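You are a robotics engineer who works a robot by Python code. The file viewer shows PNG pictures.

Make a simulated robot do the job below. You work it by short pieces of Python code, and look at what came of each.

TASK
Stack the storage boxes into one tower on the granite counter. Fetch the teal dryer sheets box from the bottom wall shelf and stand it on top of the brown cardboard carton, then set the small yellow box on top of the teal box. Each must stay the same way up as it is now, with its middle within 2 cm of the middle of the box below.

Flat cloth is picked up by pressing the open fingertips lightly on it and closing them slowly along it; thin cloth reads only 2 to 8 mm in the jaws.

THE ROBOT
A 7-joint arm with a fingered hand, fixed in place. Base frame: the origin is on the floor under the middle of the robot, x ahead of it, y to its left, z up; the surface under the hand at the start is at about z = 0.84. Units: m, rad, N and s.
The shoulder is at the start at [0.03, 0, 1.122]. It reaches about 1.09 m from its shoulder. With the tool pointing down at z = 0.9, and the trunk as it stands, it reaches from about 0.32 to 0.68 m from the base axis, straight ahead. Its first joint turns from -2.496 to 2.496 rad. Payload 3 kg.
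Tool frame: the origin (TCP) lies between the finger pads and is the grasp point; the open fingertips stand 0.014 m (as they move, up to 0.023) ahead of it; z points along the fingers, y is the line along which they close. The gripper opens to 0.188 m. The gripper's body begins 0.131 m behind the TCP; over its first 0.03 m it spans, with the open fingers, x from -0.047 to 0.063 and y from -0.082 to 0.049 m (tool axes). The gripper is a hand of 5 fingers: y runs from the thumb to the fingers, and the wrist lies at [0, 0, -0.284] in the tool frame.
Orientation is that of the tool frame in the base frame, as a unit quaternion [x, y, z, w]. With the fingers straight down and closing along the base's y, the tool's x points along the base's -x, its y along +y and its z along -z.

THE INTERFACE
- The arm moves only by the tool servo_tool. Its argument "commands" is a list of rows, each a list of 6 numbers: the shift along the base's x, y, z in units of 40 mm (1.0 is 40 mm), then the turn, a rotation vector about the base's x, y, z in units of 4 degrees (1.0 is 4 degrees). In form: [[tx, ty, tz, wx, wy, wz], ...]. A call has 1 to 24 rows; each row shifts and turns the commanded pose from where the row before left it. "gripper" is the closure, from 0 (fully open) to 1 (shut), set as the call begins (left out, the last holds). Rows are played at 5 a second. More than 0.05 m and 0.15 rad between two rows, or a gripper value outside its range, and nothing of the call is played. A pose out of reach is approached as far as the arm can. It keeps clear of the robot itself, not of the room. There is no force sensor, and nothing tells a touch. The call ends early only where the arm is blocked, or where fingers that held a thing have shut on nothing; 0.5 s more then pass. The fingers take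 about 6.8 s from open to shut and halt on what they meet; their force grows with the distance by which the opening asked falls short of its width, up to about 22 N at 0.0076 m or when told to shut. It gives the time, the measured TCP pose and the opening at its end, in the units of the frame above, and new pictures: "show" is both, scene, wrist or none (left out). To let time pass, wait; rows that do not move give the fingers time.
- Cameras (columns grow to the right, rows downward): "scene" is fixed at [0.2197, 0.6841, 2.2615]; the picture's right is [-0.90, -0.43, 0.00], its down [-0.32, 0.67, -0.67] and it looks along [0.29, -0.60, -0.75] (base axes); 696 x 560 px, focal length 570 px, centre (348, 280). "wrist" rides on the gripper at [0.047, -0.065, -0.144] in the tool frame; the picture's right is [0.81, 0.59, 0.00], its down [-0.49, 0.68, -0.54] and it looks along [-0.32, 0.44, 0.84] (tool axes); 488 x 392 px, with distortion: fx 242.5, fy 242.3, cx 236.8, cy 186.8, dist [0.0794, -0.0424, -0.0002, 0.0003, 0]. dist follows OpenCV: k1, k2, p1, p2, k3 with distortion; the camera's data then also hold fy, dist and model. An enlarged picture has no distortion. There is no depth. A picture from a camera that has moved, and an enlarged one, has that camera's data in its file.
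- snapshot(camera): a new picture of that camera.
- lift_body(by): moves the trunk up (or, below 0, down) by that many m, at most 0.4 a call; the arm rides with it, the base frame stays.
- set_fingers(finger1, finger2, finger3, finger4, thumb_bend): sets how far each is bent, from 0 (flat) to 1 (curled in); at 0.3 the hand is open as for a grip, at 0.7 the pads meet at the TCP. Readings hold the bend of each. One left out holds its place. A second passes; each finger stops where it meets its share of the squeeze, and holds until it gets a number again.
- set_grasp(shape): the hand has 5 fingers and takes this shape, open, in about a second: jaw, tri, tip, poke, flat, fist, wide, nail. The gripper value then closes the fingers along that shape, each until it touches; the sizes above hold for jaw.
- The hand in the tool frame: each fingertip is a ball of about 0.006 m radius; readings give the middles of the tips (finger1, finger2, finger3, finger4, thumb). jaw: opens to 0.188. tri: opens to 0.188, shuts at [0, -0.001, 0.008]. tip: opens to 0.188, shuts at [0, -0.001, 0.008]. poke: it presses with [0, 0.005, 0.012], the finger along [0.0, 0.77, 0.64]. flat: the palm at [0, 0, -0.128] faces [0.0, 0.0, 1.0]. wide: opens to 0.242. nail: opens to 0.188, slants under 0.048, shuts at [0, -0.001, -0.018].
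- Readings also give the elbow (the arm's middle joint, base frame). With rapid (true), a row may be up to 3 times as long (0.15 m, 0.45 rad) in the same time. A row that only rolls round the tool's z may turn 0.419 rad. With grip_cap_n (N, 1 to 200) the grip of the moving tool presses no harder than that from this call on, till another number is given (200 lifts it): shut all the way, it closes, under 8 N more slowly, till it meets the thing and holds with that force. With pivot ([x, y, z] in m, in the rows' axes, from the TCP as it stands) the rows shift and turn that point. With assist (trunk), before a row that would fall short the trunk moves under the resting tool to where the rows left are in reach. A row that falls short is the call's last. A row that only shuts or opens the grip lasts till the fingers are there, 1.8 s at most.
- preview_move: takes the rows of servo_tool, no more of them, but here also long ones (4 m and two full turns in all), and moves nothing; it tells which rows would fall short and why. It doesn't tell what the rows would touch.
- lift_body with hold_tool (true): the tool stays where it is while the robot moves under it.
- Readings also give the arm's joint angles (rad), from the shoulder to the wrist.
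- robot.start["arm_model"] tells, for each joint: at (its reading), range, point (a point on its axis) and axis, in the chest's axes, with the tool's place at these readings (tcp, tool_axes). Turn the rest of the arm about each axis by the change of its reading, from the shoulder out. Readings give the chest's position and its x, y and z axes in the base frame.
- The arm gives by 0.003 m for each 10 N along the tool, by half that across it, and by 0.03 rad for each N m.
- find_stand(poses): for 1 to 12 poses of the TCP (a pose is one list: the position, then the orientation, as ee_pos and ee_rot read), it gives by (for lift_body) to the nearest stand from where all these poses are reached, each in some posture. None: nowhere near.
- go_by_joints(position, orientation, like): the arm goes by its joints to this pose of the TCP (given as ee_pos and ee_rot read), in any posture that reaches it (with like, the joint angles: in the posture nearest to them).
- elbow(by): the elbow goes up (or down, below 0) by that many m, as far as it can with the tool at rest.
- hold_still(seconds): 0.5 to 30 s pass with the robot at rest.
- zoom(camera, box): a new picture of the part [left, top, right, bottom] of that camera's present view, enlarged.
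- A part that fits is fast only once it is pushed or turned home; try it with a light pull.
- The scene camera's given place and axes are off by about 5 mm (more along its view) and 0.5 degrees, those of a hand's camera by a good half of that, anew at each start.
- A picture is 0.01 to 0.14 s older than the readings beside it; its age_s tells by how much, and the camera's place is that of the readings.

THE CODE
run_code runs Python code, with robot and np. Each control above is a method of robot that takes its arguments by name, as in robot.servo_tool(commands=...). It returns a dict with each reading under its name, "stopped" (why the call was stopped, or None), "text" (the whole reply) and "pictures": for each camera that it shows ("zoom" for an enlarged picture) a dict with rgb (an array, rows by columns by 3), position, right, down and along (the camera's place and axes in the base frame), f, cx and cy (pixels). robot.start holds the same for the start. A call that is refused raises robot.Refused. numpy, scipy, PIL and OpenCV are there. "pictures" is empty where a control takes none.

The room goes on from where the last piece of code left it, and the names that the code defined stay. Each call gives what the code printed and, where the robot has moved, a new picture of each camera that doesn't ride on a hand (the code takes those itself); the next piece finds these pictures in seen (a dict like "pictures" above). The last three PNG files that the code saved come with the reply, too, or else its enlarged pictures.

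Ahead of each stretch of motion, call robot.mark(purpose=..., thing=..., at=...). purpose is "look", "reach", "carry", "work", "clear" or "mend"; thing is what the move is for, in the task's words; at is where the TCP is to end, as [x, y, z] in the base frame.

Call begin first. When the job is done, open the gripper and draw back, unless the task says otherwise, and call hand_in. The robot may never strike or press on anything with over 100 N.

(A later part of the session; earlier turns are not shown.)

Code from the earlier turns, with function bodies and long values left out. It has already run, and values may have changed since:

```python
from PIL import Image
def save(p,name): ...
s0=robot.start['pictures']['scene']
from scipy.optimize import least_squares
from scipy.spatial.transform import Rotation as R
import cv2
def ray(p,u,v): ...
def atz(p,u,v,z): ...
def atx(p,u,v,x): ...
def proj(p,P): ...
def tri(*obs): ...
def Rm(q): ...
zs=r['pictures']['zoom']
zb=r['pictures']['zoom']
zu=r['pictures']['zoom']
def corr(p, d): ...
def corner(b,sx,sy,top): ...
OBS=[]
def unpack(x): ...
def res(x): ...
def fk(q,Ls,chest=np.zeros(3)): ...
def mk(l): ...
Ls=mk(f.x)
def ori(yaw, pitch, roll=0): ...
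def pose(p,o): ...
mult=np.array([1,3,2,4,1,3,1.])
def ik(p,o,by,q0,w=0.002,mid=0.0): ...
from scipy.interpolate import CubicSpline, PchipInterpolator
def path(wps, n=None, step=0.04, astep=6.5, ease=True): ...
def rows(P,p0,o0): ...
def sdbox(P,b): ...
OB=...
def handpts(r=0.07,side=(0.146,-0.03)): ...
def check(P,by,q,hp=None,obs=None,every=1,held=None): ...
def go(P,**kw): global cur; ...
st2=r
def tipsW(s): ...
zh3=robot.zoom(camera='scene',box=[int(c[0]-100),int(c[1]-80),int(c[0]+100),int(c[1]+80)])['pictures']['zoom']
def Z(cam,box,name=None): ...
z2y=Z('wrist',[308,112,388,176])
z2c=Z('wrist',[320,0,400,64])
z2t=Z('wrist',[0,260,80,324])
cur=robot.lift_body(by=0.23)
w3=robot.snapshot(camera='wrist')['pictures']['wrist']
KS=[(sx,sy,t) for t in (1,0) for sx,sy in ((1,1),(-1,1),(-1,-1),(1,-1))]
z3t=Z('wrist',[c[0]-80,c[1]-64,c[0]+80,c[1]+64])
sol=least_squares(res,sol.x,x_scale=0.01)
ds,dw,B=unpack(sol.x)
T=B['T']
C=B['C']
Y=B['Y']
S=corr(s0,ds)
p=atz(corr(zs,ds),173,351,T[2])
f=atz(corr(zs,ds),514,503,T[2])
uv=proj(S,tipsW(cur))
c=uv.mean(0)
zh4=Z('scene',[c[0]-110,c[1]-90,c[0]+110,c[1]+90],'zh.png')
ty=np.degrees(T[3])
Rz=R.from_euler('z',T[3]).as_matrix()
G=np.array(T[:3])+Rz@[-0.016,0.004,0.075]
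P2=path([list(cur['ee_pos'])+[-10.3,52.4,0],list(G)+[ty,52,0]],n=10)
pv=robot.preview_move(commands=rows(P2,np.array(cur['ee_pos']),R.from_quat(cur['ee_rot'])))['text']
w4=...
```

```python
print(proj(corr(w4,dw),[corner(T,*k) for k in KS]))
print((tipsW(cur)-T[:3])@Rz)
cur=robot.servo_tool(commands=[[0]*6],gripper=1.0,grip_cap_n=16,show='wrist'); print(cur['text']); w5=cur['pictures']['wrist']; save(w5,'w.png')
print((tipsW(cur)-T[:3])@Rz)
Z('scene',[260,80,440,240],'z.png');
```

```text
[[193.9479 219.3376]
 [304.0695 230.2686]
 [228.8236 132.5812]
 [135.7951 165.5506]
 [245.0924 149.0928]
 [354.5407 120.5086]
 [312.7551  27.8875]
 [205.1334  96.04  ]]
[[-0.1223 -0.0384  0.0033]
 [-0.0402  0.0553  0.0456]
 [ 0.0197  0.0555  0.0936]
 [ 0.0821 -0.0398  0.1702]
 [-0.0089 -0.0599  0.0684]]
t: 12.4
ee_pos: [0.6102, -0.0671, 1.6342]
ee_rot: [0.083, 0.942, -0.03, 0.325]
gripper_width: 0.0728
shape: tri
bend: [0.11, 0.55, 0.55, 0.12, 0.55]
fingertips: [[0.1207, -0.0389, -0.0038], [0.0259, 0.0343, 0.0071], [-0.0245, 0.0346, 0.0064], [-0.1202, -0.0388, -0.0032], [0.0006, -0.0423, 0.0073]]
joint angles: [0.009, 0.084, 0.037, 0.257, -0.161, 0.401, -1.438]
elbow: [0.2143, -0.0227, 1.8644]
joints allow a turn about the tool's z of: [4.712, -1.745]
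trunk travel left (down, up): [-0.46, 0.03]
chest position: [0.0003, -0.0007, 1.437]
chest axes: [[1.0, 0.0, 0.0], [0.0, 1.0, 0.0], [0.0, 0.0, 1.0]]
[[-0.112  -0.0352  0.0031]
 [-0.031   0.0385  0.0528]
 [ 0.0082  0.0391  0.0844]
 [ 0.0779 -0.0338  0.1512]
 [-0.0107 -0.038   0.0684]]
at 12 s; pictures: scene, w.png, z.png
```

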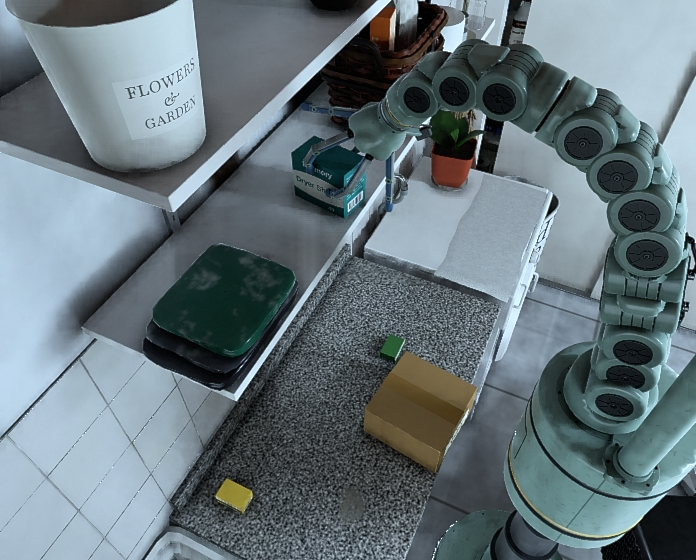

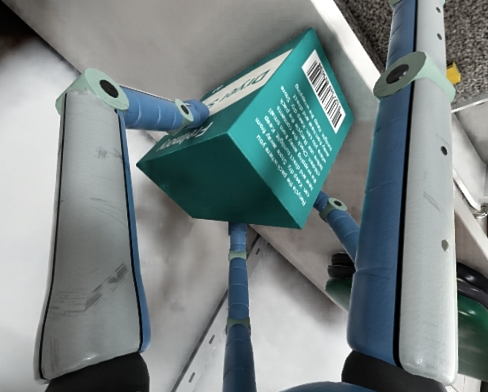

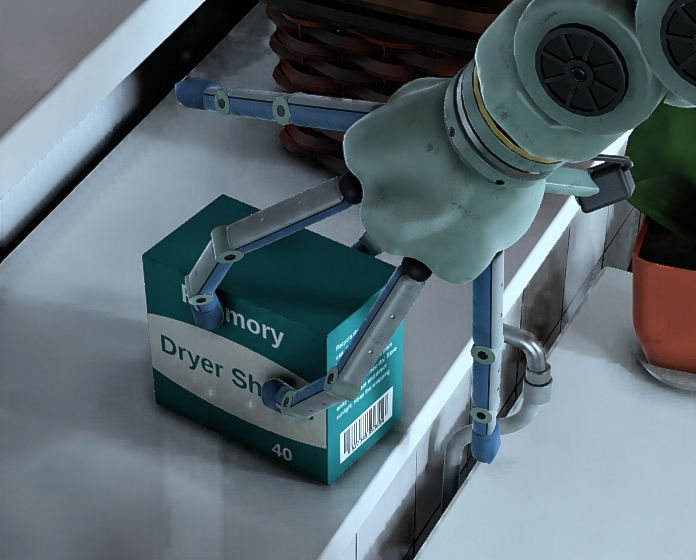

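```python
stG=cur; oG=R.from_quat(cur['ee_rot']); pG=np.array(cur['ee_pos'])
def ypr(o):
    a=o.as_euler('ZYZ',degrees=True); return [a[0],a[1]-90,a[2]]
def here(): return list(cur['ee_pos'])+ypr(R.from_quat(cur['ee_rot']))
print(here())
robot.mark(purpose='carry',thing='teal dryer sheets box',at=[0.387,-0.073,1.035])
h=here(); r=go(path([h,[h[0]-.004,h[1],h[2]+.026]+h[3:]],n=3),show='wrist'); w6=r['pictures']['wrist']
Image.fromarray(np.hstack([w5['rgb'],w6['rgb']])).save('w.png'); Z('scene',[260,80,440,240],'z.png')
qy=np.array([-.42,.5,0,.05,0,.45,1.2])
for by in (-.16,-.12,-.08,-.04,0):
    for pit in (72,71,70,68):
        o=ori(24,pit,180+23); q,e,m=ik(np.array([Y[0]-.008,Y[1],Y[2]+.022])-0.008*o.as_matrix()[:,2],o,by,qy,1e-4)
        print(by,pit,round(e,4),round(m),np.degrees(q*mult).round(),o.as_matrix()[:,1].round(2))
```

```text
[0.6102, -0.0671, 1.6342, np.float64(-10.30924651789799), np.float64(51.91677320517479), np.float64(-0.2385453968055392)]
t: 13.6
ee_pos: [0.6061, -0.0661, 1.6609]
ee_rot: [0.084, 0.942, -0.029, 0.323]
gripper_width: 0.072
shape: tri
bend: [0.14, 0.55, 0.55, 0.16, 0.55]
fingertips: [[0.1174, -0.0378, -0.0008], [0.0259, 0.0343, 0.0071], [-0.0245, 0.0346, 0.0064], [-0.1126, -0.037, 0.0023], [0.0006, -0.0423, 0.0073]]
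joint angles: [-0.002, 0.093, 0.037, 0.218, -0.159, 0.445, -1.452]
elbow: [0.2101, -0.0166, 1.8643]
joints allow a turn about the tool's z of: [4.538, -1.571]
trunk travel left (down, up): [-0.46, 0.03]
chest position: [0.0006, -0.0009, 1.437]
chest axes: [[1.0, 0.0, -0.0003], [0.0, 1.0, 0.0001], [0.0003, -0.0001, 1.0]]
-0.16 72 0.0 26 [-28.  85.   5.  -7.  -0.  84. 112.] [ 0.03 -0.99 -0.12]
-0.16 71 0.0 29 [-32.  82.  11.   1.  -1.  78. 111.] [ 0.04 -0.99 -0.13]
-0.16 70 0.0 33 [-31.  78.   8.  10.  -1.  72. 112.] [ 0.04 -0.99 -0.13]
-0.16 68 0.0 37 [-35.  74.  14.  19.  -3.  64. 110.] [ 0.04 -0.99 -0.15]
-0.12 72 0.0 26 [-29.  85.   6.   1.  -0.  75. 112.] [ 0.03 -0.99 -0.12]
-0.12 71 0.0 28 [-30.  83.   8.   8.  -1.  70. 111.] [ 0.04 -0.99 -0.13]
-0.12 70 0.0 31 [-32.  80.  10.  14.  -1.  66. 111.] [ 0.04 -0.99 -0.13]
-0.12 68 0.0 35 [-33.  76.  12.  23.  -2.  58. 111.] [ 0.04 -0.99 -0.15]
-0.08 72 0.0 23 [-29.  88.   5.   4.   0.  70. 112.] [ 0.03 -0.99 -0.12]
-0.08 71 0.0 25 [-31.  86.   9.  10.  -0.  65. 111.] [ 0.04 -0.99 -0.13]
-0.08 70 0.0 27 [-32.  84.  11.  15.  -0.  61. 111.] [ 0.04 -0.99 -0.13]
-0.08 68 0.0 31 [-34.  80.  13.  24.  -1.  54. 110.] [ 0.04 -0.99 -0.15]
-0.04 72 0.0 18 [-29.  93.   7.   2.   1.  67. 112.] [ 0.03 -0.99 -0.12]
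-0.04 71 0.0 21 [-31.  90.   9.   9.   1.  62. 111.] [ 0.04 -0.99 -0.13]
-0.04 70 0.0 23 [-33.  88.  11.  14.   1.  58. 110.] [ 0.04 -0.99 -0.13]
-0.04 68 0.0 26 [-34.  85.  13.  23.   0.  50. 110.] [ 0.04 -0.99 -0.15]
0 72 0.0 12 [-28.  99.   5.  -3.   1.  66. 112.] [ 0.03 -0.99 -0.12]
0 71 0.0 15 [-30.  96.   8.   5.   1.  60. 111.] [ 0.04 -0.99 -0.13]
0 70 0.0 17 [-32.  94.  10.  10.   2.  56. 110.] [ 0.04 -0.99 -0.13]
0 68 0.0 21 [-30.  90.   8.  21.   1.  47. 111.] [ 0.04 -0.99 -0.15]
at 14 s; pictures: scene, w.png, z.png
```

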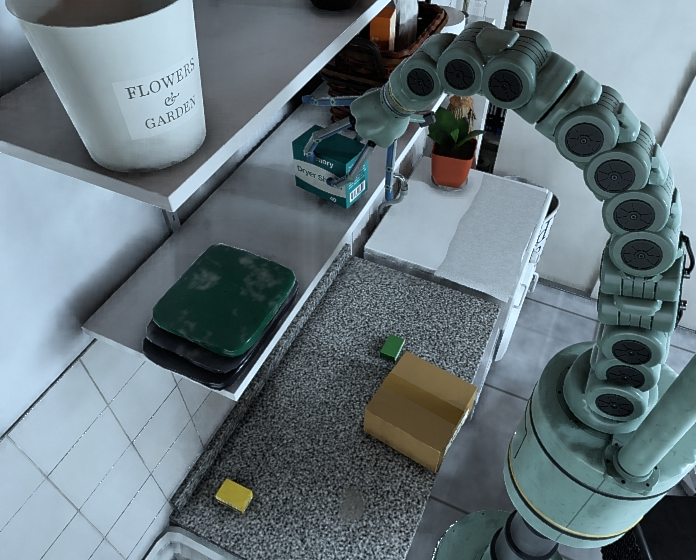

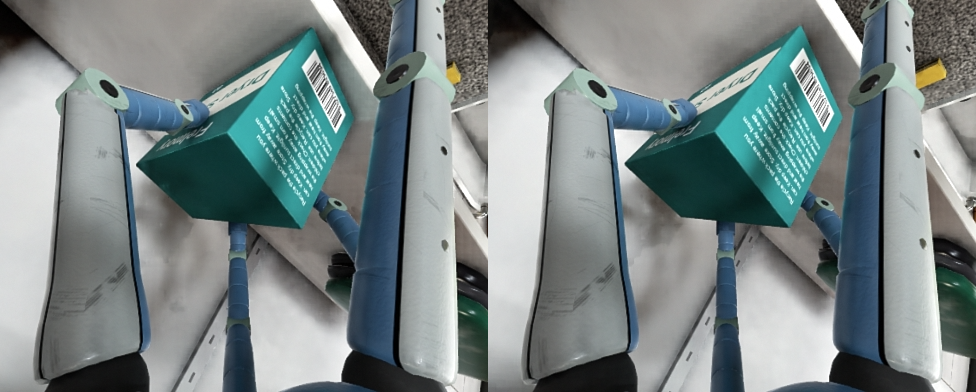

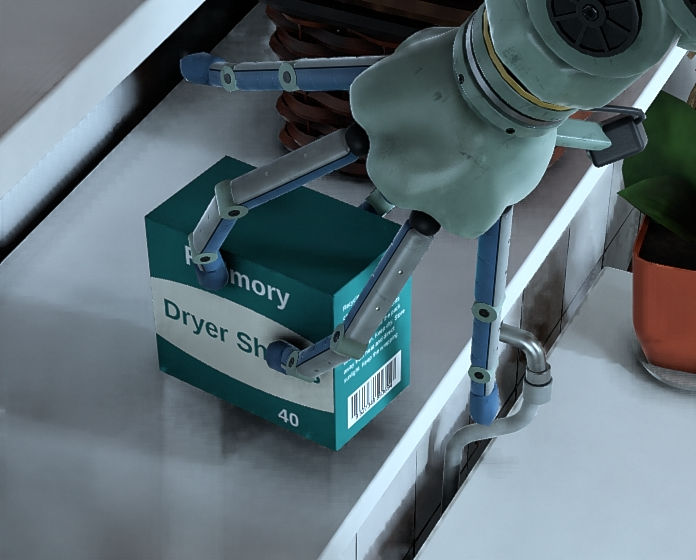

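```python
bc=np.array([corner(T,*k) for k in KS]); bc_t=oG.inv().apply(bc-pG)
hp2=np.vstack([handpts(0.043,(0.125,0)),np.c_[bc_t,np.zeros(8)],np.c_[(bc_t[:4]+bc_t[4:])/2,np.zeros(4)]])
cy=np.degrees(C[3])-90
h=here()
P3=path([h,[.47,-.085,1.665,-23,52,0],[.392,-.12,1.58,-55,52,0],[.386,-.072,1.39,cy,52,0]],astep=6)
q=check(P3,.23,np.array(cur['joint angles']),hp2,obs=['shelf','upper','carton','counter'])
q=check([(P3[-1][0]+[0,0,b],P3[-1][1]) for b in (-.05,-.1,-.15,-.2,-.31,-.355)],[.18,.13,.08,.03,-.08,-.08],q,hp2,obs=['shelf','upper','carton','counter'])
pv=robot.preview_move(commands=rows(P3,np.array(cur['ee_pos']),R.from_quat(cur['ee_rot'])))['text']; print(pv)
```

```text
0 [ 0.587 -0.068  1.662] err 0.0000 m 42 [  0.  12.   4.  56.  -9.  75. -82.] arm upper 0.06 hand shelf 0.027
1 [ 0.551 -0.072  1.664] err 0.0000 m 44 [  1.   5.   2.  65. -10.  73. -79.] arm upper 0.091 hand shelf 0.029
2 [ 0.51  -0.077  1.665] err 0.0000 m 44 [  2.  -2.   0.  73. -10.  72. -75.] arm upper 0.126 hand shelf 0.03
3 [ 0.479 -0.083  1.665] err 0.0000 m 44 [  3.  -7.  -2.  79. -10.  72. -71.] arm upper 0.153 hand shelf 0.031
4 [ 0.457 -0.089  1.663] err 0.0000 m 44 [  4. -10.  -5.  82. -10.  73. -67.] arm upper 0.171 hand shelf 0.032
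5 [ 0.437 -0.097  1.654] err 0.0000 m 44 [  4. -13.  -8.  87.  -9.  72. -62.] arm upper 0.186 hand shelf 0.039
6 [ 0.419 -0.105  1.638] err 0.0000 m 46 [  4. -15. -12.  92.  -8.  71. -56.] arm upper 0.2 hand shelf 0.053
7 [ 0.405 -0.113  1.619] err 0.0000 m 47 [  4. -16. -17.  97.  -7.  69. -50.] arm upper 0.211 hand shelf 0.07
8 [ 0.396 -0.118  1.598] err 0.0000 m 46 [  3. -16. -22. 101.  -5.  68. -44.] arm upper 0.219 hand shelf 0.084
9 [ 0.392 -0.12   1.578] err 0.0000 m 44 [  2. -14. -27. 103.  -3.  68. -37.] arm upper 0.22 hand shelf 0.091
10 [ 0.39  -0.119  1.557] err 0.0000 m 40 [  1. -11. -31. 104.  -1.  68. -30.] arm upper 0.216 hand shelf 0.098
11 [ 0.389 -0.116  1.535] err 0.0000 m 36 [  0.  -8. -36. 104.   1.  68. -24.] arm shelf 0.207 hand shelf 0.105
12 [ 0.388 -0.112  1.511] err 0.0000 m 32 [ -1.  -5. -39. 104.   3.  69. -17.] arm shelf 0.184 hand shelf 0.112
13 [ 0.387 -0.106  1.485] err 0.0000 m 29 [ -1.  -0. -43. 104.   5.  70.  -9.] arm shelf 0.16 hand shelf 0.113
14 [ 0.387 -0.097  1.457] err 0.0000 m 26 [ -1.   5. -45. 102.   8.  72.  -2.] arm shelf 0.136 hand shelf 0.114
15 [ 0.386 -0.087  1.427] err 0.0000 m 24 [ -1.  10. -48. 100.  10.  73.   6.] arm shelf 0.114 hand shelf 0.113
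16 [ 0.386 -0.077  1.403] err 0.0000 m 23 [ -1.  14. -49.  97.  11.  75.  12.] arm shelf 0.098 hand shelf 0.105
17 [ 0.386 -0.072  1.39 ] err 0.0000 m 22 [ -1.  17. -49.  96.  11.  76.  15.] arm shelf 0.092 hand shelf 0.102
0 [ 0.386 -0.072  1.34 ] err 0.0000 m 23 [ -1.  17. -49.  96.  11.  76.  16.] arm shelf 0.087 hand shelf 0.116
1 [ 0.386 -0.072  1.29 ] err 0.0000 m 23 [ -1.  17. -48.  96.  11.  76.  16.] arm shelf 0.089 hand shelf 0.143
2 [ 0.386 -0.072  1.24 ] err 0.0000 m 23 [ -1.  17. -48.  96.  10.  76.  16.] arm shelf 0.106 hand shelf 0.177
3 [ 0.386 -0.072  1.19 ] err 0.0000 m 24 [ -1.  17. -48.  96.  10.  76.  16.] arm shelf 0.126 hand carton 0.15
4 [ 0.386 -0.072  1.08 ] err 0.0000 m 24 [ -1.  17. -47.  96.  10.  75.  16.] arm shelf 0.194 hand carton 0.04
5 [ 0.386 -0.072  1.035] err 0.0000 m 22 [ -3.  22. -50. 102.  12.  68.  19.] arm carton 0.201 hand carton -0.003
every row is in reach
fingertips at the last pose, as now bent (base frame): [[0.361, 0.022, 1.319], [0.422, -0.063, 1.37], [0.417, -0.102, 1.401], [0.338, -0.158, 1.46], [0.344, -0.073, 1.386]]
at 14 s; pictures: scene
```

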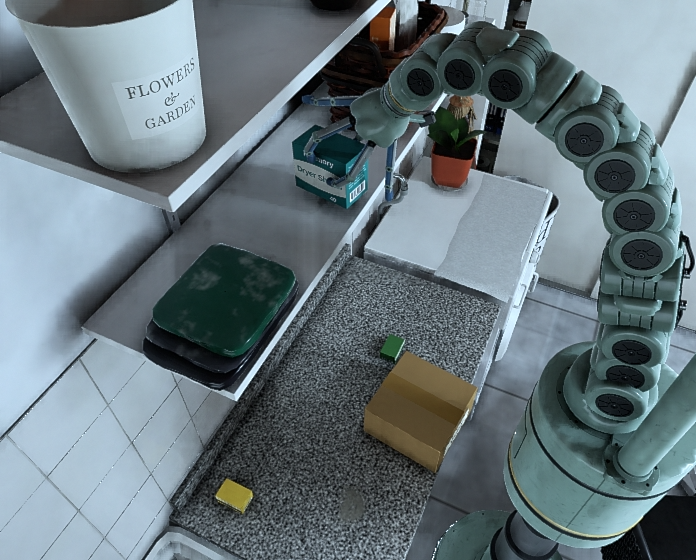

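```python
r=go(P3,show='wrist'); w7=r['pictures']['wrist']; print(here())
Image.fromarray(np.hstack([w6['rgb'],w7['rgb']])).save('w.png')
pts,_=fk(cur['joint angles'],Ls,np.array(cur['chest position'])); print(pts)
```

```text
t: 18.7
ee_pos: [0.3875, -0.0739, 1.3902]
ee_rot: [0.709, 0.623, -0.247, 0.217]
gripper_width: 0.072
shape: tri
bend: [0.14, 0.55, 0.55, 0.15, 0.55]
fingertips: [[0.1174, -0.0378, -0.0008], [0.0259, 0.0343, 0.0071], [-0.0244, 0.0335, 0.0076], [-0.1148, -0.0372, 0.0009], [0.0006, -0.0423, 0.0073]]
joint angles: [-0.127, 0.117, -0.293, 0.429, -0.068, 0.435, 0.422]
elbow: [0.249, 0.1418, 1.7558]
joints allow a turn about the tool's z of: [2.793, -3.84]
trunk travel left (down, up): [-0.46, 0.03]
chest position: [0.0003, -0.0009, 1.4371]
chest axes: [[1.0, 0.0, 0.0], [0.0, 1.0, 0.0001], [0.0, -0.0001, 1.0]]
[0.3875, -0.0739, 1.3902, np.float64(-97.39346911849674), np.float64(51.588397332346005), np.float64(-0.005169866077628397)]
[[ 0.0303 -0.0009  1.4371]
 [ 0.0373 -0.      1.4973]
 [ 0.0513  0.0018  1.5562]
 [ 0.0719  0.0044  1.6131]
 [ 0.0895  0.0243  1.6676]
 [ 0.1025  0.0597  1.715 ]
 [ 0.1378  0.095   1.7495]
 [ 0.1889  0.1236  1.7647]
 [ 0.2468  0.1405  1.758 ]
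 [ 0.3008  0.1425  1.7305]
 [ 0.3513  0.1443  1.7048]
 [ 0.3918  0.1296  1.6625]
 [ 0.4114  0.101   1.6131]
 [ 0.4065  0.0637  1.5659]
 [ 0.3885 -0.0745  1.3909]]
at 19 s; pictures: scene, w.png
```

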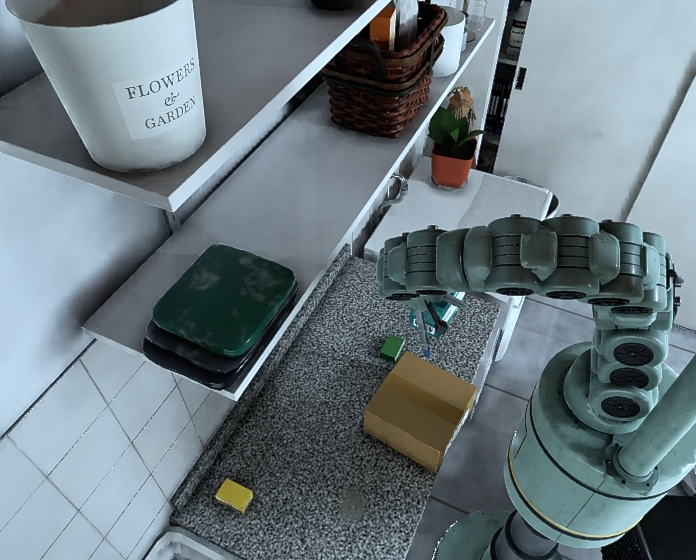

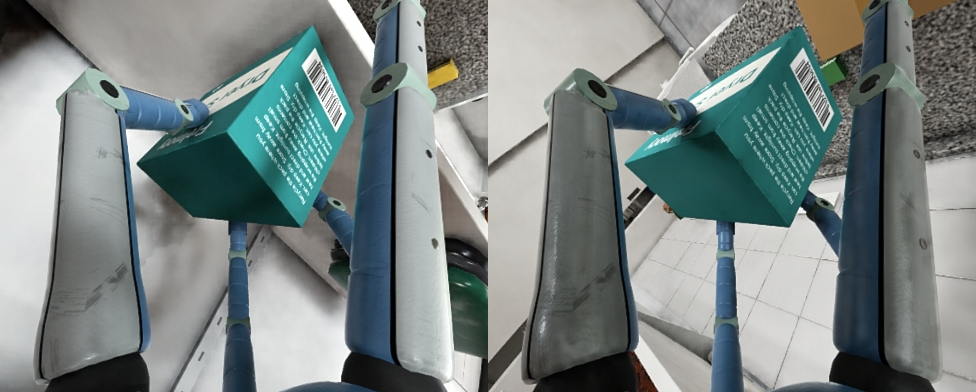

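```python
z7c=Z('wrist',[290,0,390,80]); print(proj(corr(z7c,dw),[corner(C,*k) for k in KS])); save(z7c,'z7.png')
cur=robot.lift_body(by=-0.31); print(cur['text']); print(here())
w8=robot.snapshot(camera='wrist')['pictures']['wrist']
def draw(p,d,boxes,name,sc=2):
    im=cv2.resize(np.ascontiguousarray(p['rgb']),None,fx=sc,fy=sc,interpolation=cv2.INTER_CUBIC); pc=corr(p,d)
    for cs in boxes:
        for a,b in [(0,1),(1,2),(2,3),(3,0),(4,5),(5,6),(6,7),(7,4),(0,4),(1,5),(2,6),(3,7)]:
            L=np.linspace(cs[a],cs[b],15); D=L-pc['position']; L=L[D@pc['along']>0.55*np.linalg.norm(D,axis=1)]
            if len(L):
                for u,v in proj(pc,L): cv2.circle(im,(int(round((u+.5)*sc-.5)),int(round((v+.5)*sc-.5))),1,(255,0,0),-1)
    Image.fromarray(im).save(name)
def cs_(b): return np.array([corner(b,*k) for k in KS])
def held(bt): return R.from_quat(cur['ee_rot']).apply(bt)+cur['ee_pos']
draw(w8,dw,[cs_(C),held(bc_t)],'w.png')
z8=Z('scene',[340,320,520,480]); draw(z8,ds,[cs_(C),held(bc_t)],'z.png',1.5)
print(held(bc_t),tipsW(cur))
```

```text
[[  948.104    -37.4598]
 [  784.6356 -1153.6623]
 [  -60.017   -271.76  ]
 [  208.8643   305.3547]
 [  963.9644  -176.6689]
 [  835.8871 -1131.212 ]
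 [   72.3019  -361.5052]
 [  292.2774   174.4763]]
t: 23.1
ee_pos: [0.3881, -0.0731, 1.0813]
ee_rot: [0.709, 0.623, -0.247, 0.217]
gripper_width: 0.072
shape: tri
bend: [0.14, 0.55, 0.55, 0.15, 0.55]
fingertips: [[0.1174, -0.0378, -0.0008], [0.0239, 0.0338, 0.0083], [-0.0244, 0.0335, 0.0076], [-0.1148, -0.0372, 0.0009], [0.0006, -0.0423, 0.0073]]
joint angles: [-0.133, 0.117, -0.284, 0.431, -0.08, 0.435, 0.431]
elbow: [0.2489, 0.1407, 1.4513]
trunk travel left (down, up): [-0.15, 0.34]
chest position: [0.0019, 0.0003, 1.1269]
chest axes: [[1.0, 0.0, -0.0001], [0.0, 1.0, 0.0], [0.0001, 0.0, 1.0]]
[0.3881, -0.0731, 1.0813, np.float64(-97.39346911849674), np.float64(51.588397332346005), np.float64(-0.005169866077628397)]
[[ 0.4081 -0.1507  1.106 ]
 [ 0.4239 -0.0328  1.1053]
 [ 0.3555 -0.0236  1.1051]
 [ 0.3396 -0.1415  1.1058]
 [ 0.4083 -0.1512  1.0074]
 [ 0.4241 -0.0334  1.0067]
 [ 0.3556 -0.0242  1.0065]
 [ 0.3398 -0.142   1.0072]] [[ 0.3625  0.0235  1.009 ]
 [ 0.4234 -0.064   1.0599]
 [ 0.4183 -0.1011  1.0905]
 [ 0.3396 -0.1581  1.1519]
 [ 0.3456 -0.0717  1.0752]]
at 23 s; pictures: scene, z7.png, w.png, z.png
```

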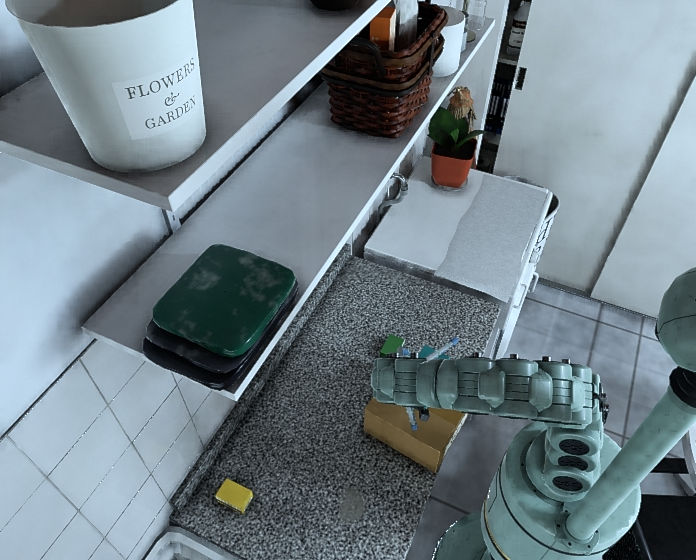

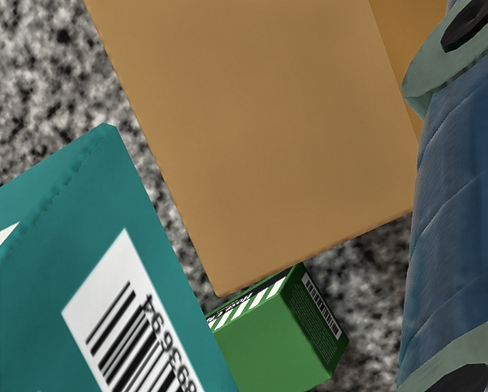

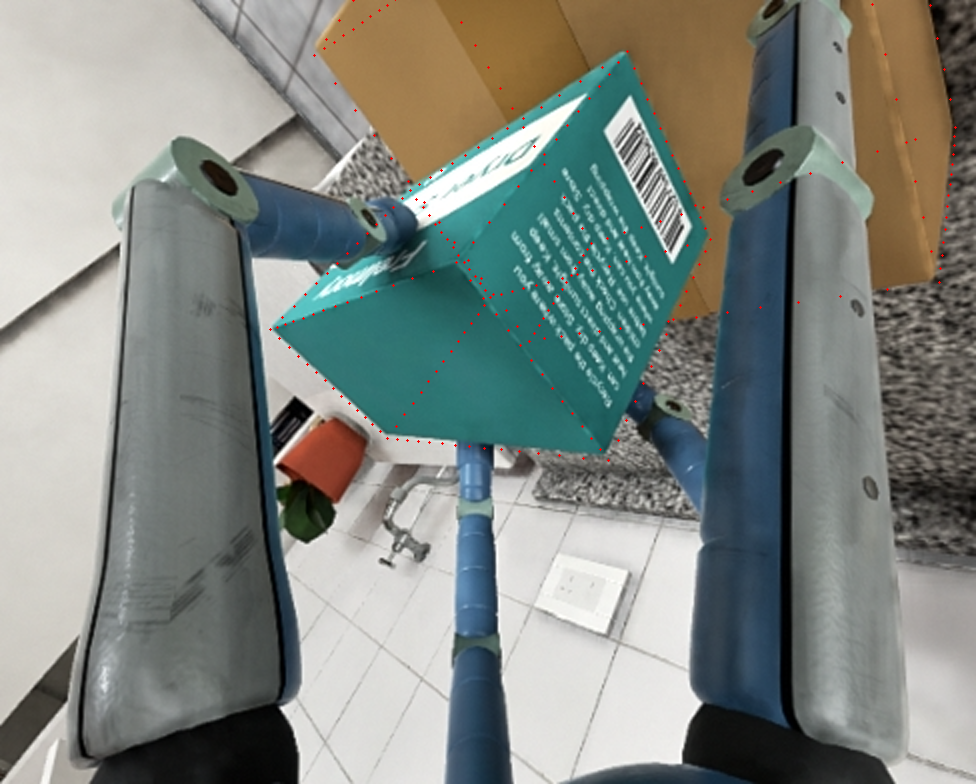

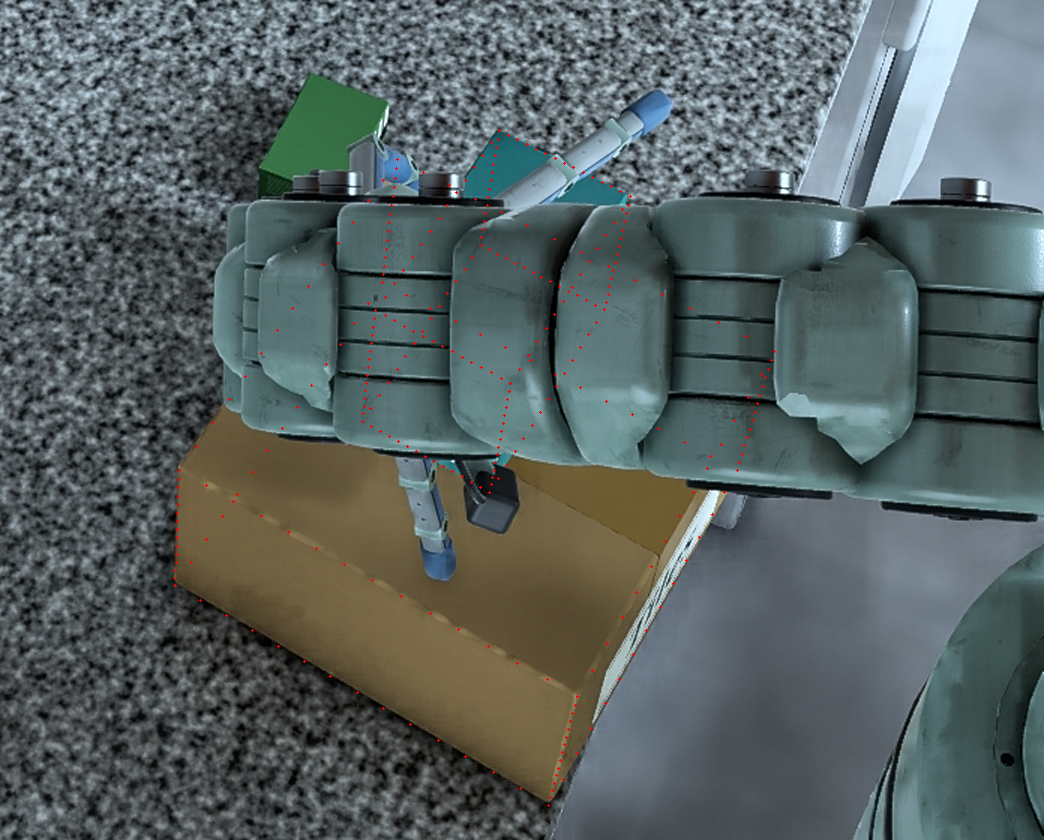

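```python
for k,uv in [((-1,-1,1),(315,48)),((1,1,1),(936,281)),((1,1,0),(953,127))]: OBS.append(('w',w8,'C',k,(uv[0]/2-.25,uv[1]/2-.25),1.2))
OBS.append(('w',z7c,'C',(1,-1,1),(217,299),6))
sol=least_squares(res,sol.x,x_scale=0.01); ds,dw,B=unpack(sol.x); T=B['T'];C=B['C'];Y=B['Y']; S=corr(s0,ds)
print(ds,dw,B,sol.cost,sol.fun[-8:].round(1))
bc_t=oG.inv().apply(cs_(T)-pG)
cy=np.degrees(C[3])-90; oP=ori(cy,52.7,-0.2); Rc=R.from_euler('z',C[3]).as_matrix()
b=oP.apply(bc_t); tgt=np.array([C[0],C[1],0])+Rc@[0,0.007,0]
pP=np.r_[tgt[:2]-b.mean(0)[:2],C[2]+C[6]-b[:,2].min()]
print(pP,b+pP,(oP.apply(cur['fingertips'])+pP-[C[0],C[1],C[2]+C[6]])@Rc)
```

```text
[-0.0003 -0.0066 -0.009   0.005  -0.0022  0.0028] [-0.0015  0.0015 -0.0009  0.0001  0.005   0.0021] {'Y': array([ 0.7173,  0.3102,  0.8407, -0.0025,  0.0734,  0.0497,  0.0338]), 'C': array([ 0.3799, -0.0898,  0.8407, -0.1324,  0.2174,  0.2177,  0.1193]), 'T': array([ 0.6238, -0.0741,  1.56  , -0.182 ,  0.1188,  0.0691,  0.0987])} 20.774181205930923 [-0.2  0.7  0.3  0.1  0.4  0.  -0.8  0.3]
[ 0.3872 -0.0693  1.0352] [[ 0.407  -0.1471  1.0587]
 [ 0.423  -0.0293  1.0603]
 [ 0.3545 -0.02    1.0603]
 [ 0.3385 -0.1378  1.0587]
 [ 0.4072 -0.1457  0.96  ]
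 [ 0.4232 -0.028   0.9617]
 [ 0.3548 -0.0187  0.9616]
 [ 0.3388 -0.1365  0.96  ]] [[-0.0338  0.1151  0.0048]
 [ 0.0381  0.0354  0.0541]
 [ 0.038  -0.0026  0.0839]
 [-0.0324 -0.0707  0.1441]
 [-0.0379  0.0172  0.0691]]
at 23 s; pictures: none, as the robot has not moved
```

```python
pP2=pP-[0,0,0.001]
robot.mark(purpose='carry',thing='teal dryer sheets box',at=[float(v) for v in pP2])
p0=np.array(cur['ee_pos'])
r=go([(p0+(pP2-p0)*u,oP) for u in (.2,.48,.72,.87,.95,1)],show='wrist'); w9=r['pictures']['wrist']; print(here()); print(held(bc_t))
draw(w9,dw,[cs_(C),held(bc_t)],'w.png')
Image.fromarray(np.hstack([w8['rgb'],w9['rgb']])).save('w2.png')
```

```text
t: 24.8
ee_pos: [0.3857, -0.0709, 1.0359]
ee_rot: [0.711, 0.626, -0.24, 0.211]
gripper_width: 0.0721
shape: tri
bend: [0.14, 0.55, 0.55, 0.15, 0.55]
fingertips: [[0.1174, -0.0378, -0.0008], [0.0239, 0.0338, 0.0083], [-0.025, 0.0343, 0.007], [-0.1148, -0.0372, 0.0009], [0.0006, -0.0423, 0.0073]]
joint angles: [-0.154, 0.136, -0.295, 0.457, -0.044, 0.384, 0.48]
elbow: [0.2619, 0.1453, 1.4233]
joints allow a turn about the tool's z of: [2.793, -4.014]
trunk travel left (down, up): [-0.15, 0.34]
chest position: [0.0018, 0.0002, 1.1269]
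chest axes: [[1.0, 0.0, 0.0], [0.0, 1.0, 0.0001], [0.0, -0.0001, 1.0]]
[0.3857, -0.0709, 1.0359, np.float64(-97.31683557732457), np.float64(52.71759227098357), np.float64(-0.04144927599355035)]
[[ 0.4057 -0.1486  1.0594]
 [ 0.4214 -0.0308  1.0611]
 [ 0.3529 -0.0217  1.0609]
 [ 0.3372 -0.1395  1.0592]
 [ 0.4061 -0.1473  0.9607]
 [ 0.4218 -0.0295  0.9624]
 [ 0.3533 -0.0204  0.9623]
 [ 0.3376 -0.1382  0.9606]]
at 25 s; pictures: scene, w.png, w2.png
```

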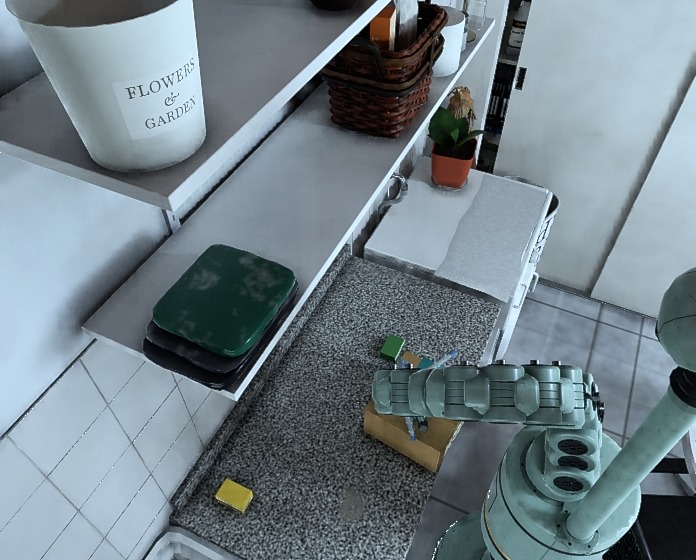

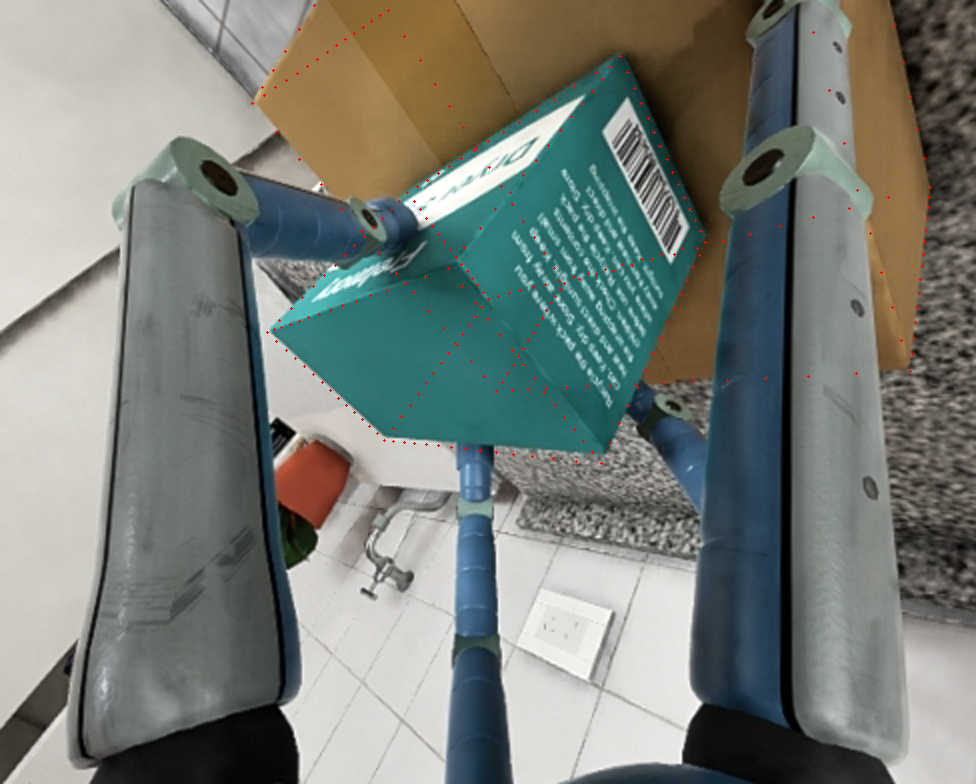

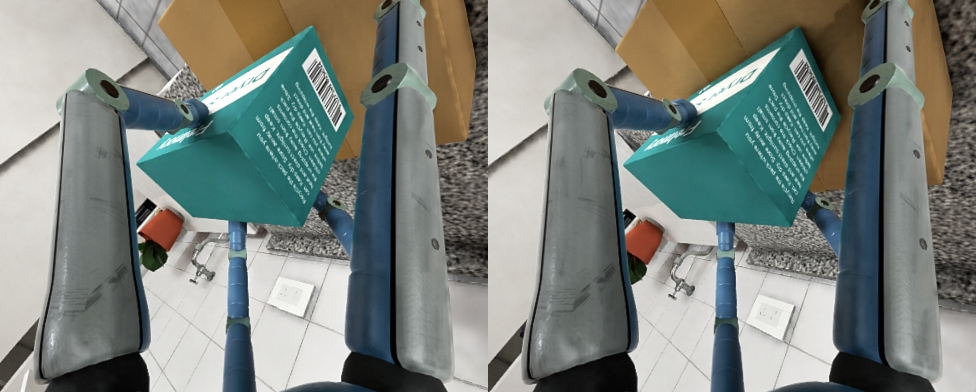

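```python
Tn=held(bc_t).mean(0); T2=np.r_[Tn[:2],C[2]+C[6],np.radians(-97.4),T[4:]]; OB['teal']=list(T2)
p0=np.array(cur['ee_pos']); o0=R.from_quat(cur['ee_rot']); pR=p0-0.09*o0.as_matrix()[:,2]
robot.mark(purpose='clear',thing='teal dryer sheets box',at=[float(v) for v in pR])
cur=robot.servo_tool(commands=[[0]*6],gripper=0.40,show='wrist'); print(cur['text']); w10=cur['pictures']['wrist']
draw(w10,dw,[cs_(C),cs_(T2)],'w.png')
def path2(wps,n=None,step=0.04,astep=6.5):
    ob=wps[0][1]; W=np.array([np.r_[p,(o*ob.inv()).as_rotvec()] for p,o in wps])
    d=[max(np.linalg.norm(np.array(b[0])-a[0])/step,np.degrees((b[1]*a[1].inv()).magnitude())/astep,1e-3) for a,b in zip(wps,wps[1:])]
    s=np.r_[0,np.cumsum(d)]; f=PchipInterpolator(s,W)
    if n is None: n=int(np.ceil(s[-1]))+2
    v=np.ones(n)
    if n>=4: v[0]=v[-1]=0.4; v[1]=v[-2]=0.8
    return [(w[:3],R.from_rotvec(w[3:])*ob) for w in f(np.cumsum(v)/v.sum()*s[-1])]
def sl(a,b,u): return R.from_rotvec((b*a.inv()).as_rotvec()*u)*a
print('splash top',atx(corr(zb,ds),226,366,0.8247))
OB['yellow']=list(Y); OB['splash']=[0.835,0,0.84,0,0.022,0.8,0.08]
oY=ori(24,71,203); zY=oY.as_matrix()[:,2]
gY=np.array([Y[0]-.002,Y[1]-.003,Y[2]+.0235])-0.0075*zY; preY=gY-0.11*zY+[-.012,-.005,0]; print(gY,preY)
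p0=np.array(cur['ee_pos']); o0=R.from_quat(cur['ee_rot'])
P4=path2([(p0,o0),(pR,o0),(np.array([.51,.14,1.10]),sl(o0,oY,.5)),(preY,oY)],astep=6)
q=check(P4+[(gY,oY)],-.08,np.array(cur['joint angles']),handpts(0.062,(0.143,-0.016)))
rw=rows(P4,p0,o0); print(len(rw),np.linalg.norm(np.array(rw)[:,:3],axis=1).max()*.04,np.radians(np.linalg.norm(np.array(rw)[:,3:],axis=1).max()*4))
print(robot.preview_move(commands=rows(P4+[(gY,oY)],p0,o0))['text'])
```

```text
t: 26.4
ee_pos: [0.3849, -0.071, 1.0344]
ee_rot: [0.712, 0.625, -0.24, 0.211]
gripper_width: 0.1131
shape: tri
bend: [0.0, 0.46, 0.46, 0.0, 0.46]
fingertips: [[0.1381, -0.0453, -0.0183], [0.0376, 0.0502, 0.0081], [-0.0368, 0.0512, 0.0067], [-0.1357, -0.0443, -0.0163], [0.0001, -0.0622, 0.0078]]
joint angles: [-0.154, 0.138, -0.295, 0.457, -0.044, 0.384, 0.48]
elbow: [0.2619, 0.1453, 1.4233]
joints allow a turn about the tool's z of: [2.793, -4.014]
trunk travel left (down, up): [-0.15, 0.34]
chest position: [0.0018, 0.0003, 1.1268]
chest axes: [[1.0, 0.0, 0.0], [0.0, 1.0, 0.0], [0.0, 0.0, 1.0]]
splash top [0.8247 0.3975 0.8886]
[0.713  0.3062 0.8713] [0.6683 0.2867 0.9753]
0 [ 0.385 -0.062  1.05 ] err 0.0000 m 38 [ -9.  22. -33. 102.  -3.  70.  27.] arm teal 0.142 hand teal 0.012
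1 [ 0.388 -0.043  1.082] err 0.0000 m 38 [-10.  21. -32.  95.  -3.  78.  27.] arm teal 0.179 hand teal 0.013
2 [ 0.392 -0.021  1.107] err 0.0000 m 30 [-11.  21. -32.  87.  -4.  86.  27.] arm shelf 0.168 hand teal 0.034
3 [ 0.398 -0.     1.107] err 0.0000 m 26 [-12.  24. -31.  82.  -3.  90.  30.] arm shelf 0.163 hand teal 0.045
4 [0.407 0.019 1.107] err 0.0000 m 23 [-12.  26. -30.  76.  -3.  94.  33.] arm shelf 0.151 hand teal 0.056
5 [0.419 0.038 1.107] err 0.0000 m 20 [-11.  29. -29.  69.  -2.  97.  37.] arm shelf 0.136 hand teal 0.069
6 [0.433 0.057 1.106] err 0.0000 m 17 [-11.  32. -26.  63.  -2. 100.  43.] arm shelf 0.12 hand teal 0.078
7 [0.448 0.075 1.105] err 0.0000 m 15 [-10.  35. -23.  56.  -1. 102.  49.] arm shelf 0.104 hand teal 0.088
8 [0.465 0.093 1.104] err 0.0000 m 14 [-10.  37. -21.  51.  -0. 103.  55.] arm shelf 0.09 hand teal 0.101
9 [0.482 0.11  1.103] err 0.0000 m 14 [-10.  39. -18.  47.   0. 102.  61.] arm shelf 0.079 hand teal 0.104
10 [0.499 0.128 1.101] err 0.0000 m 15 [-11.  41. -16.  43.   1. 102.  67.] arm shelf 0.072 hand teal 0.115
11 [0.515 0.145 1.099] err 0.0000 m 16 [-12.  43. -14.  40.   2. 101.  72.] arm shelf 0.067 hand teal 0.132
12 [0.531 0.163 1.094] err 0.0000 m 17 [-12.  45. -13.  38.   3.  99.  77.] arm shelf 0.068 hand teal 0.153
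13 [0.548 0.181 1.085] err 0.0000 m 21 [-13.  47. -12.  36.   4.  96.  82.] arm shelf 0.073 hand carton 0.165
14 [0.566 0.198 1.073] err 0.0000 m 25 [-13.  49. -12.  36.   5.  92.  87.] arm shelf 0.082 hand wall 0.164
15 [0.585 0.216 1.058] err 0.0000 m 30 [-14.  51. -12.  36.   5.  86.  92.] arm shelf 0.091 hand wall 0.139
16 [0.604 0.233 1.041] err 0.0000 m 36 [-14.  53. -12.  37.   6.  81.  97.] arm shelf 0.104 hand wall 0.115
17 [0.623 0.25  1.021] err 0.0000 m 42 [-14.  55. -12.  37.   6.  75. 103.] arm shelf 0.121 hand wall 0.091
18 [0.643 0.267 1.001] err 0.0000 m 48 [-15.  58. -13.  37.   6.  69. 108.] arm shelf 0.141 hand wall 0.068
19 [0.66  0.28  0.984] err 0.0000 m 49 [-15.  61. -13.  36.   6.  64. 112.] arm shelf 0.16 hand wall 0.05
20 [0.668 0.287 0.975] err 0.0000 m 48 [-15.  63. -13.  36.   5.  62. 115.] arm shelf 0.17 hand wall 0.041
21 [0.713 0.306 0.871] err 0.0001 m 23 [-20.  88.  -5.   5.  -0.  68. 115.] arm wall 0.139 hand wall -0.003
21 0.03725024793925558 0.1328552252333383
every row is in reach
fingertips at the last pose, as now bent (base frame): [[0.839, 0.35, 0.935], [0.754, 0.258, 0.868], [0.684, 0.258, 0.847], [0.578, 0.349, 0.852], [0.715, 0.371, 0.872]]
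at 26 s; pictures: scene, w.png
```

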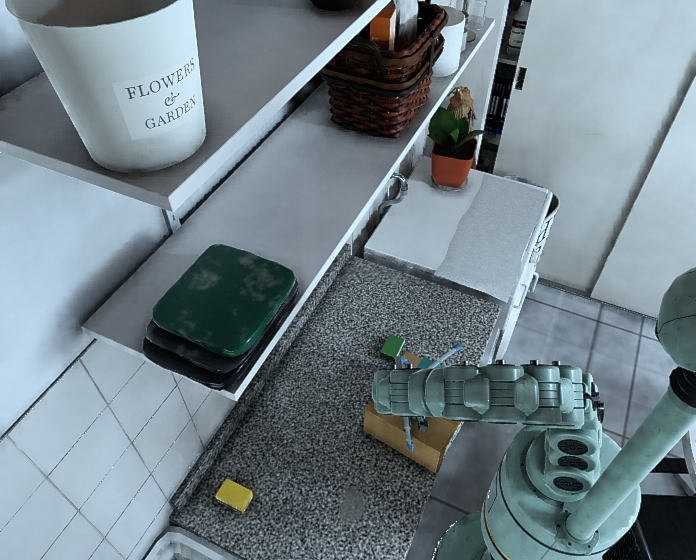

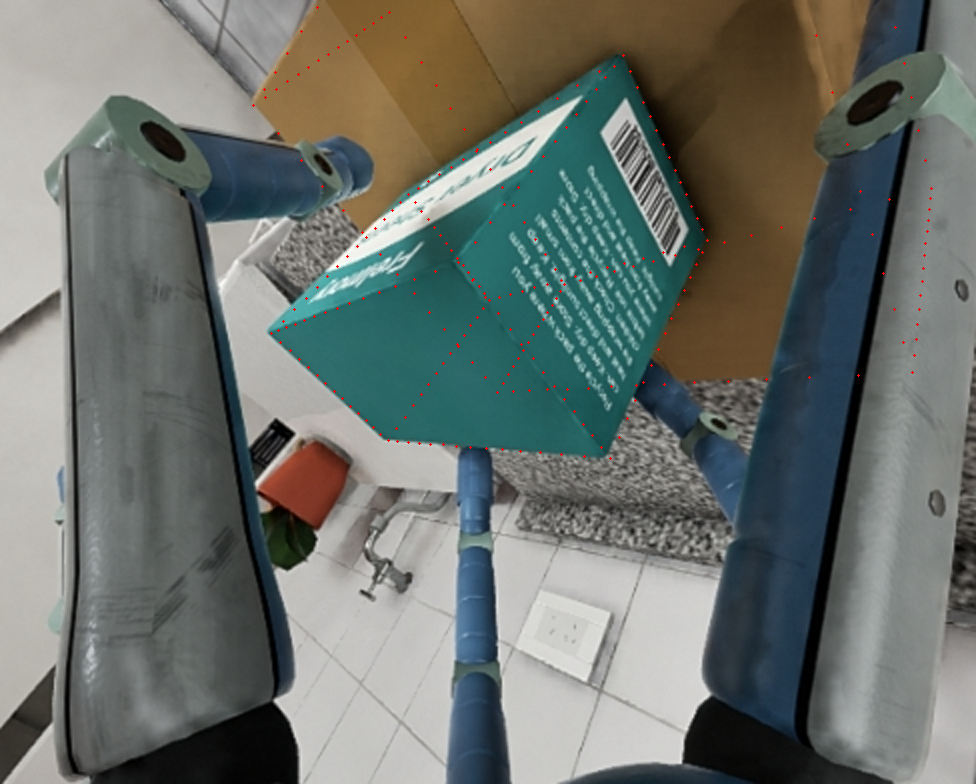

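```python
go(path2([(p0,o0),(pR,o0)],n=4))
p0=np.array(cur['ee_pos']); o0=R.from_quat(cur['ee_rot'])
w11=robot.snapshot(camera='wrist')['pictures']['wrist']
P4=path2([(p0,o0),(np.array([.53,.155,1.05]),sl(o0,oY,.5)),(preY,oY)],astep=6.5)
robot.mark(purpose='reach',thing='small yellow box',at=[float(v) for v in gY])
r=go(P4,gripper=0.47,show='wrist'); w12=r['pictures']['wrist']
draw(w12,dw,[cs_(Y)],'w.png')
z12=Z('scene',[340,320,520,480]); draw(z12,ds,[cs_(C),cs_(T2)],'z.png',1.5)
draw(w11,dw,[cs_(C),cs_(T2)],'w2.png')
print(tipsW(cur))
```

```text
t: 27.7
ee_pos: [0.3946, -0.0146, 1.1065]
ee_rot: [0.712, 0.625, -0.24, 0.21]
gripper_width: 0.1132
shape: tri
bend: [0.0, 0.46, 0.46, 0.0, 0.46]
fingertips: [[0.1381, -0.0453, -0.0183], [0.0376, 0.0502, 0.0081], [-0.0368, 0.0512, 0.0067], [-0.1382, -0.0454, -0.0184], [0.0001, -0.0622, 0.0078]]
joint angles: [-0.18, 0.127, -0.291, 0.372, -0.038, 0.51, 0.468]
elbow: [0.2409, 0.1608, 1.459]
joints allow a turn about the tool's z of: [2.793, -3.84]
trunk travel left (down, up): [-0.15, 0.34]
chest position: [0.0018, 0.0002, 1.1268]
chest axes: [[1.0, 0.0, 0.0], [0.0, 1.0, 0.0001], [0.0, -0.0001, 1.0]]
t: 31.8
ee_pos: [0.6695, 0.2859, 0.9773]
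ee_rot: [0.987, 0.009, 0.148, -0.066]
gripper_width: 0.0993
shape: tri
bend: [0.0, 0.49, 0.49, 0.0, 0.49]
fingertips: [[0.1355, -0.044, -0.0162], [0.033, 0.0447, 0.0086], [-0.0327, 0.0448, 0.0073], [-0.1392, -0.0455, -0.0191], [0.0003, -0.0558, 0.0082]]
joint angles: [-0.206, 0.368, -0.15, 0.145, 0.124, 0.37, 2.012]
elbow: [0.3973, 0.1554, 1.3383]
joints allow a turn about the tool's z of: [1.047, -5.061]
trunk travel left (down, up): [-0.15, 0.34]
chest position: [0.0016, 0.0004, 1.1268]
chest axes: [[1.0, 0.0, 0.0002], [0.0, 1.0, -0.0001], [-0.0002, 0.0001, 1.0]]
[[0.7927 0.3271 1.038 ]
 [0.7052 0.2427 0.9731]
 [0.642  0.2425 0.9551]
 [0.5292 0.3287 0.9604]
 [0.6701 0.3423 0.9767]]
at 32 s; pictures: scene, w.png, z.png, w2.png
```

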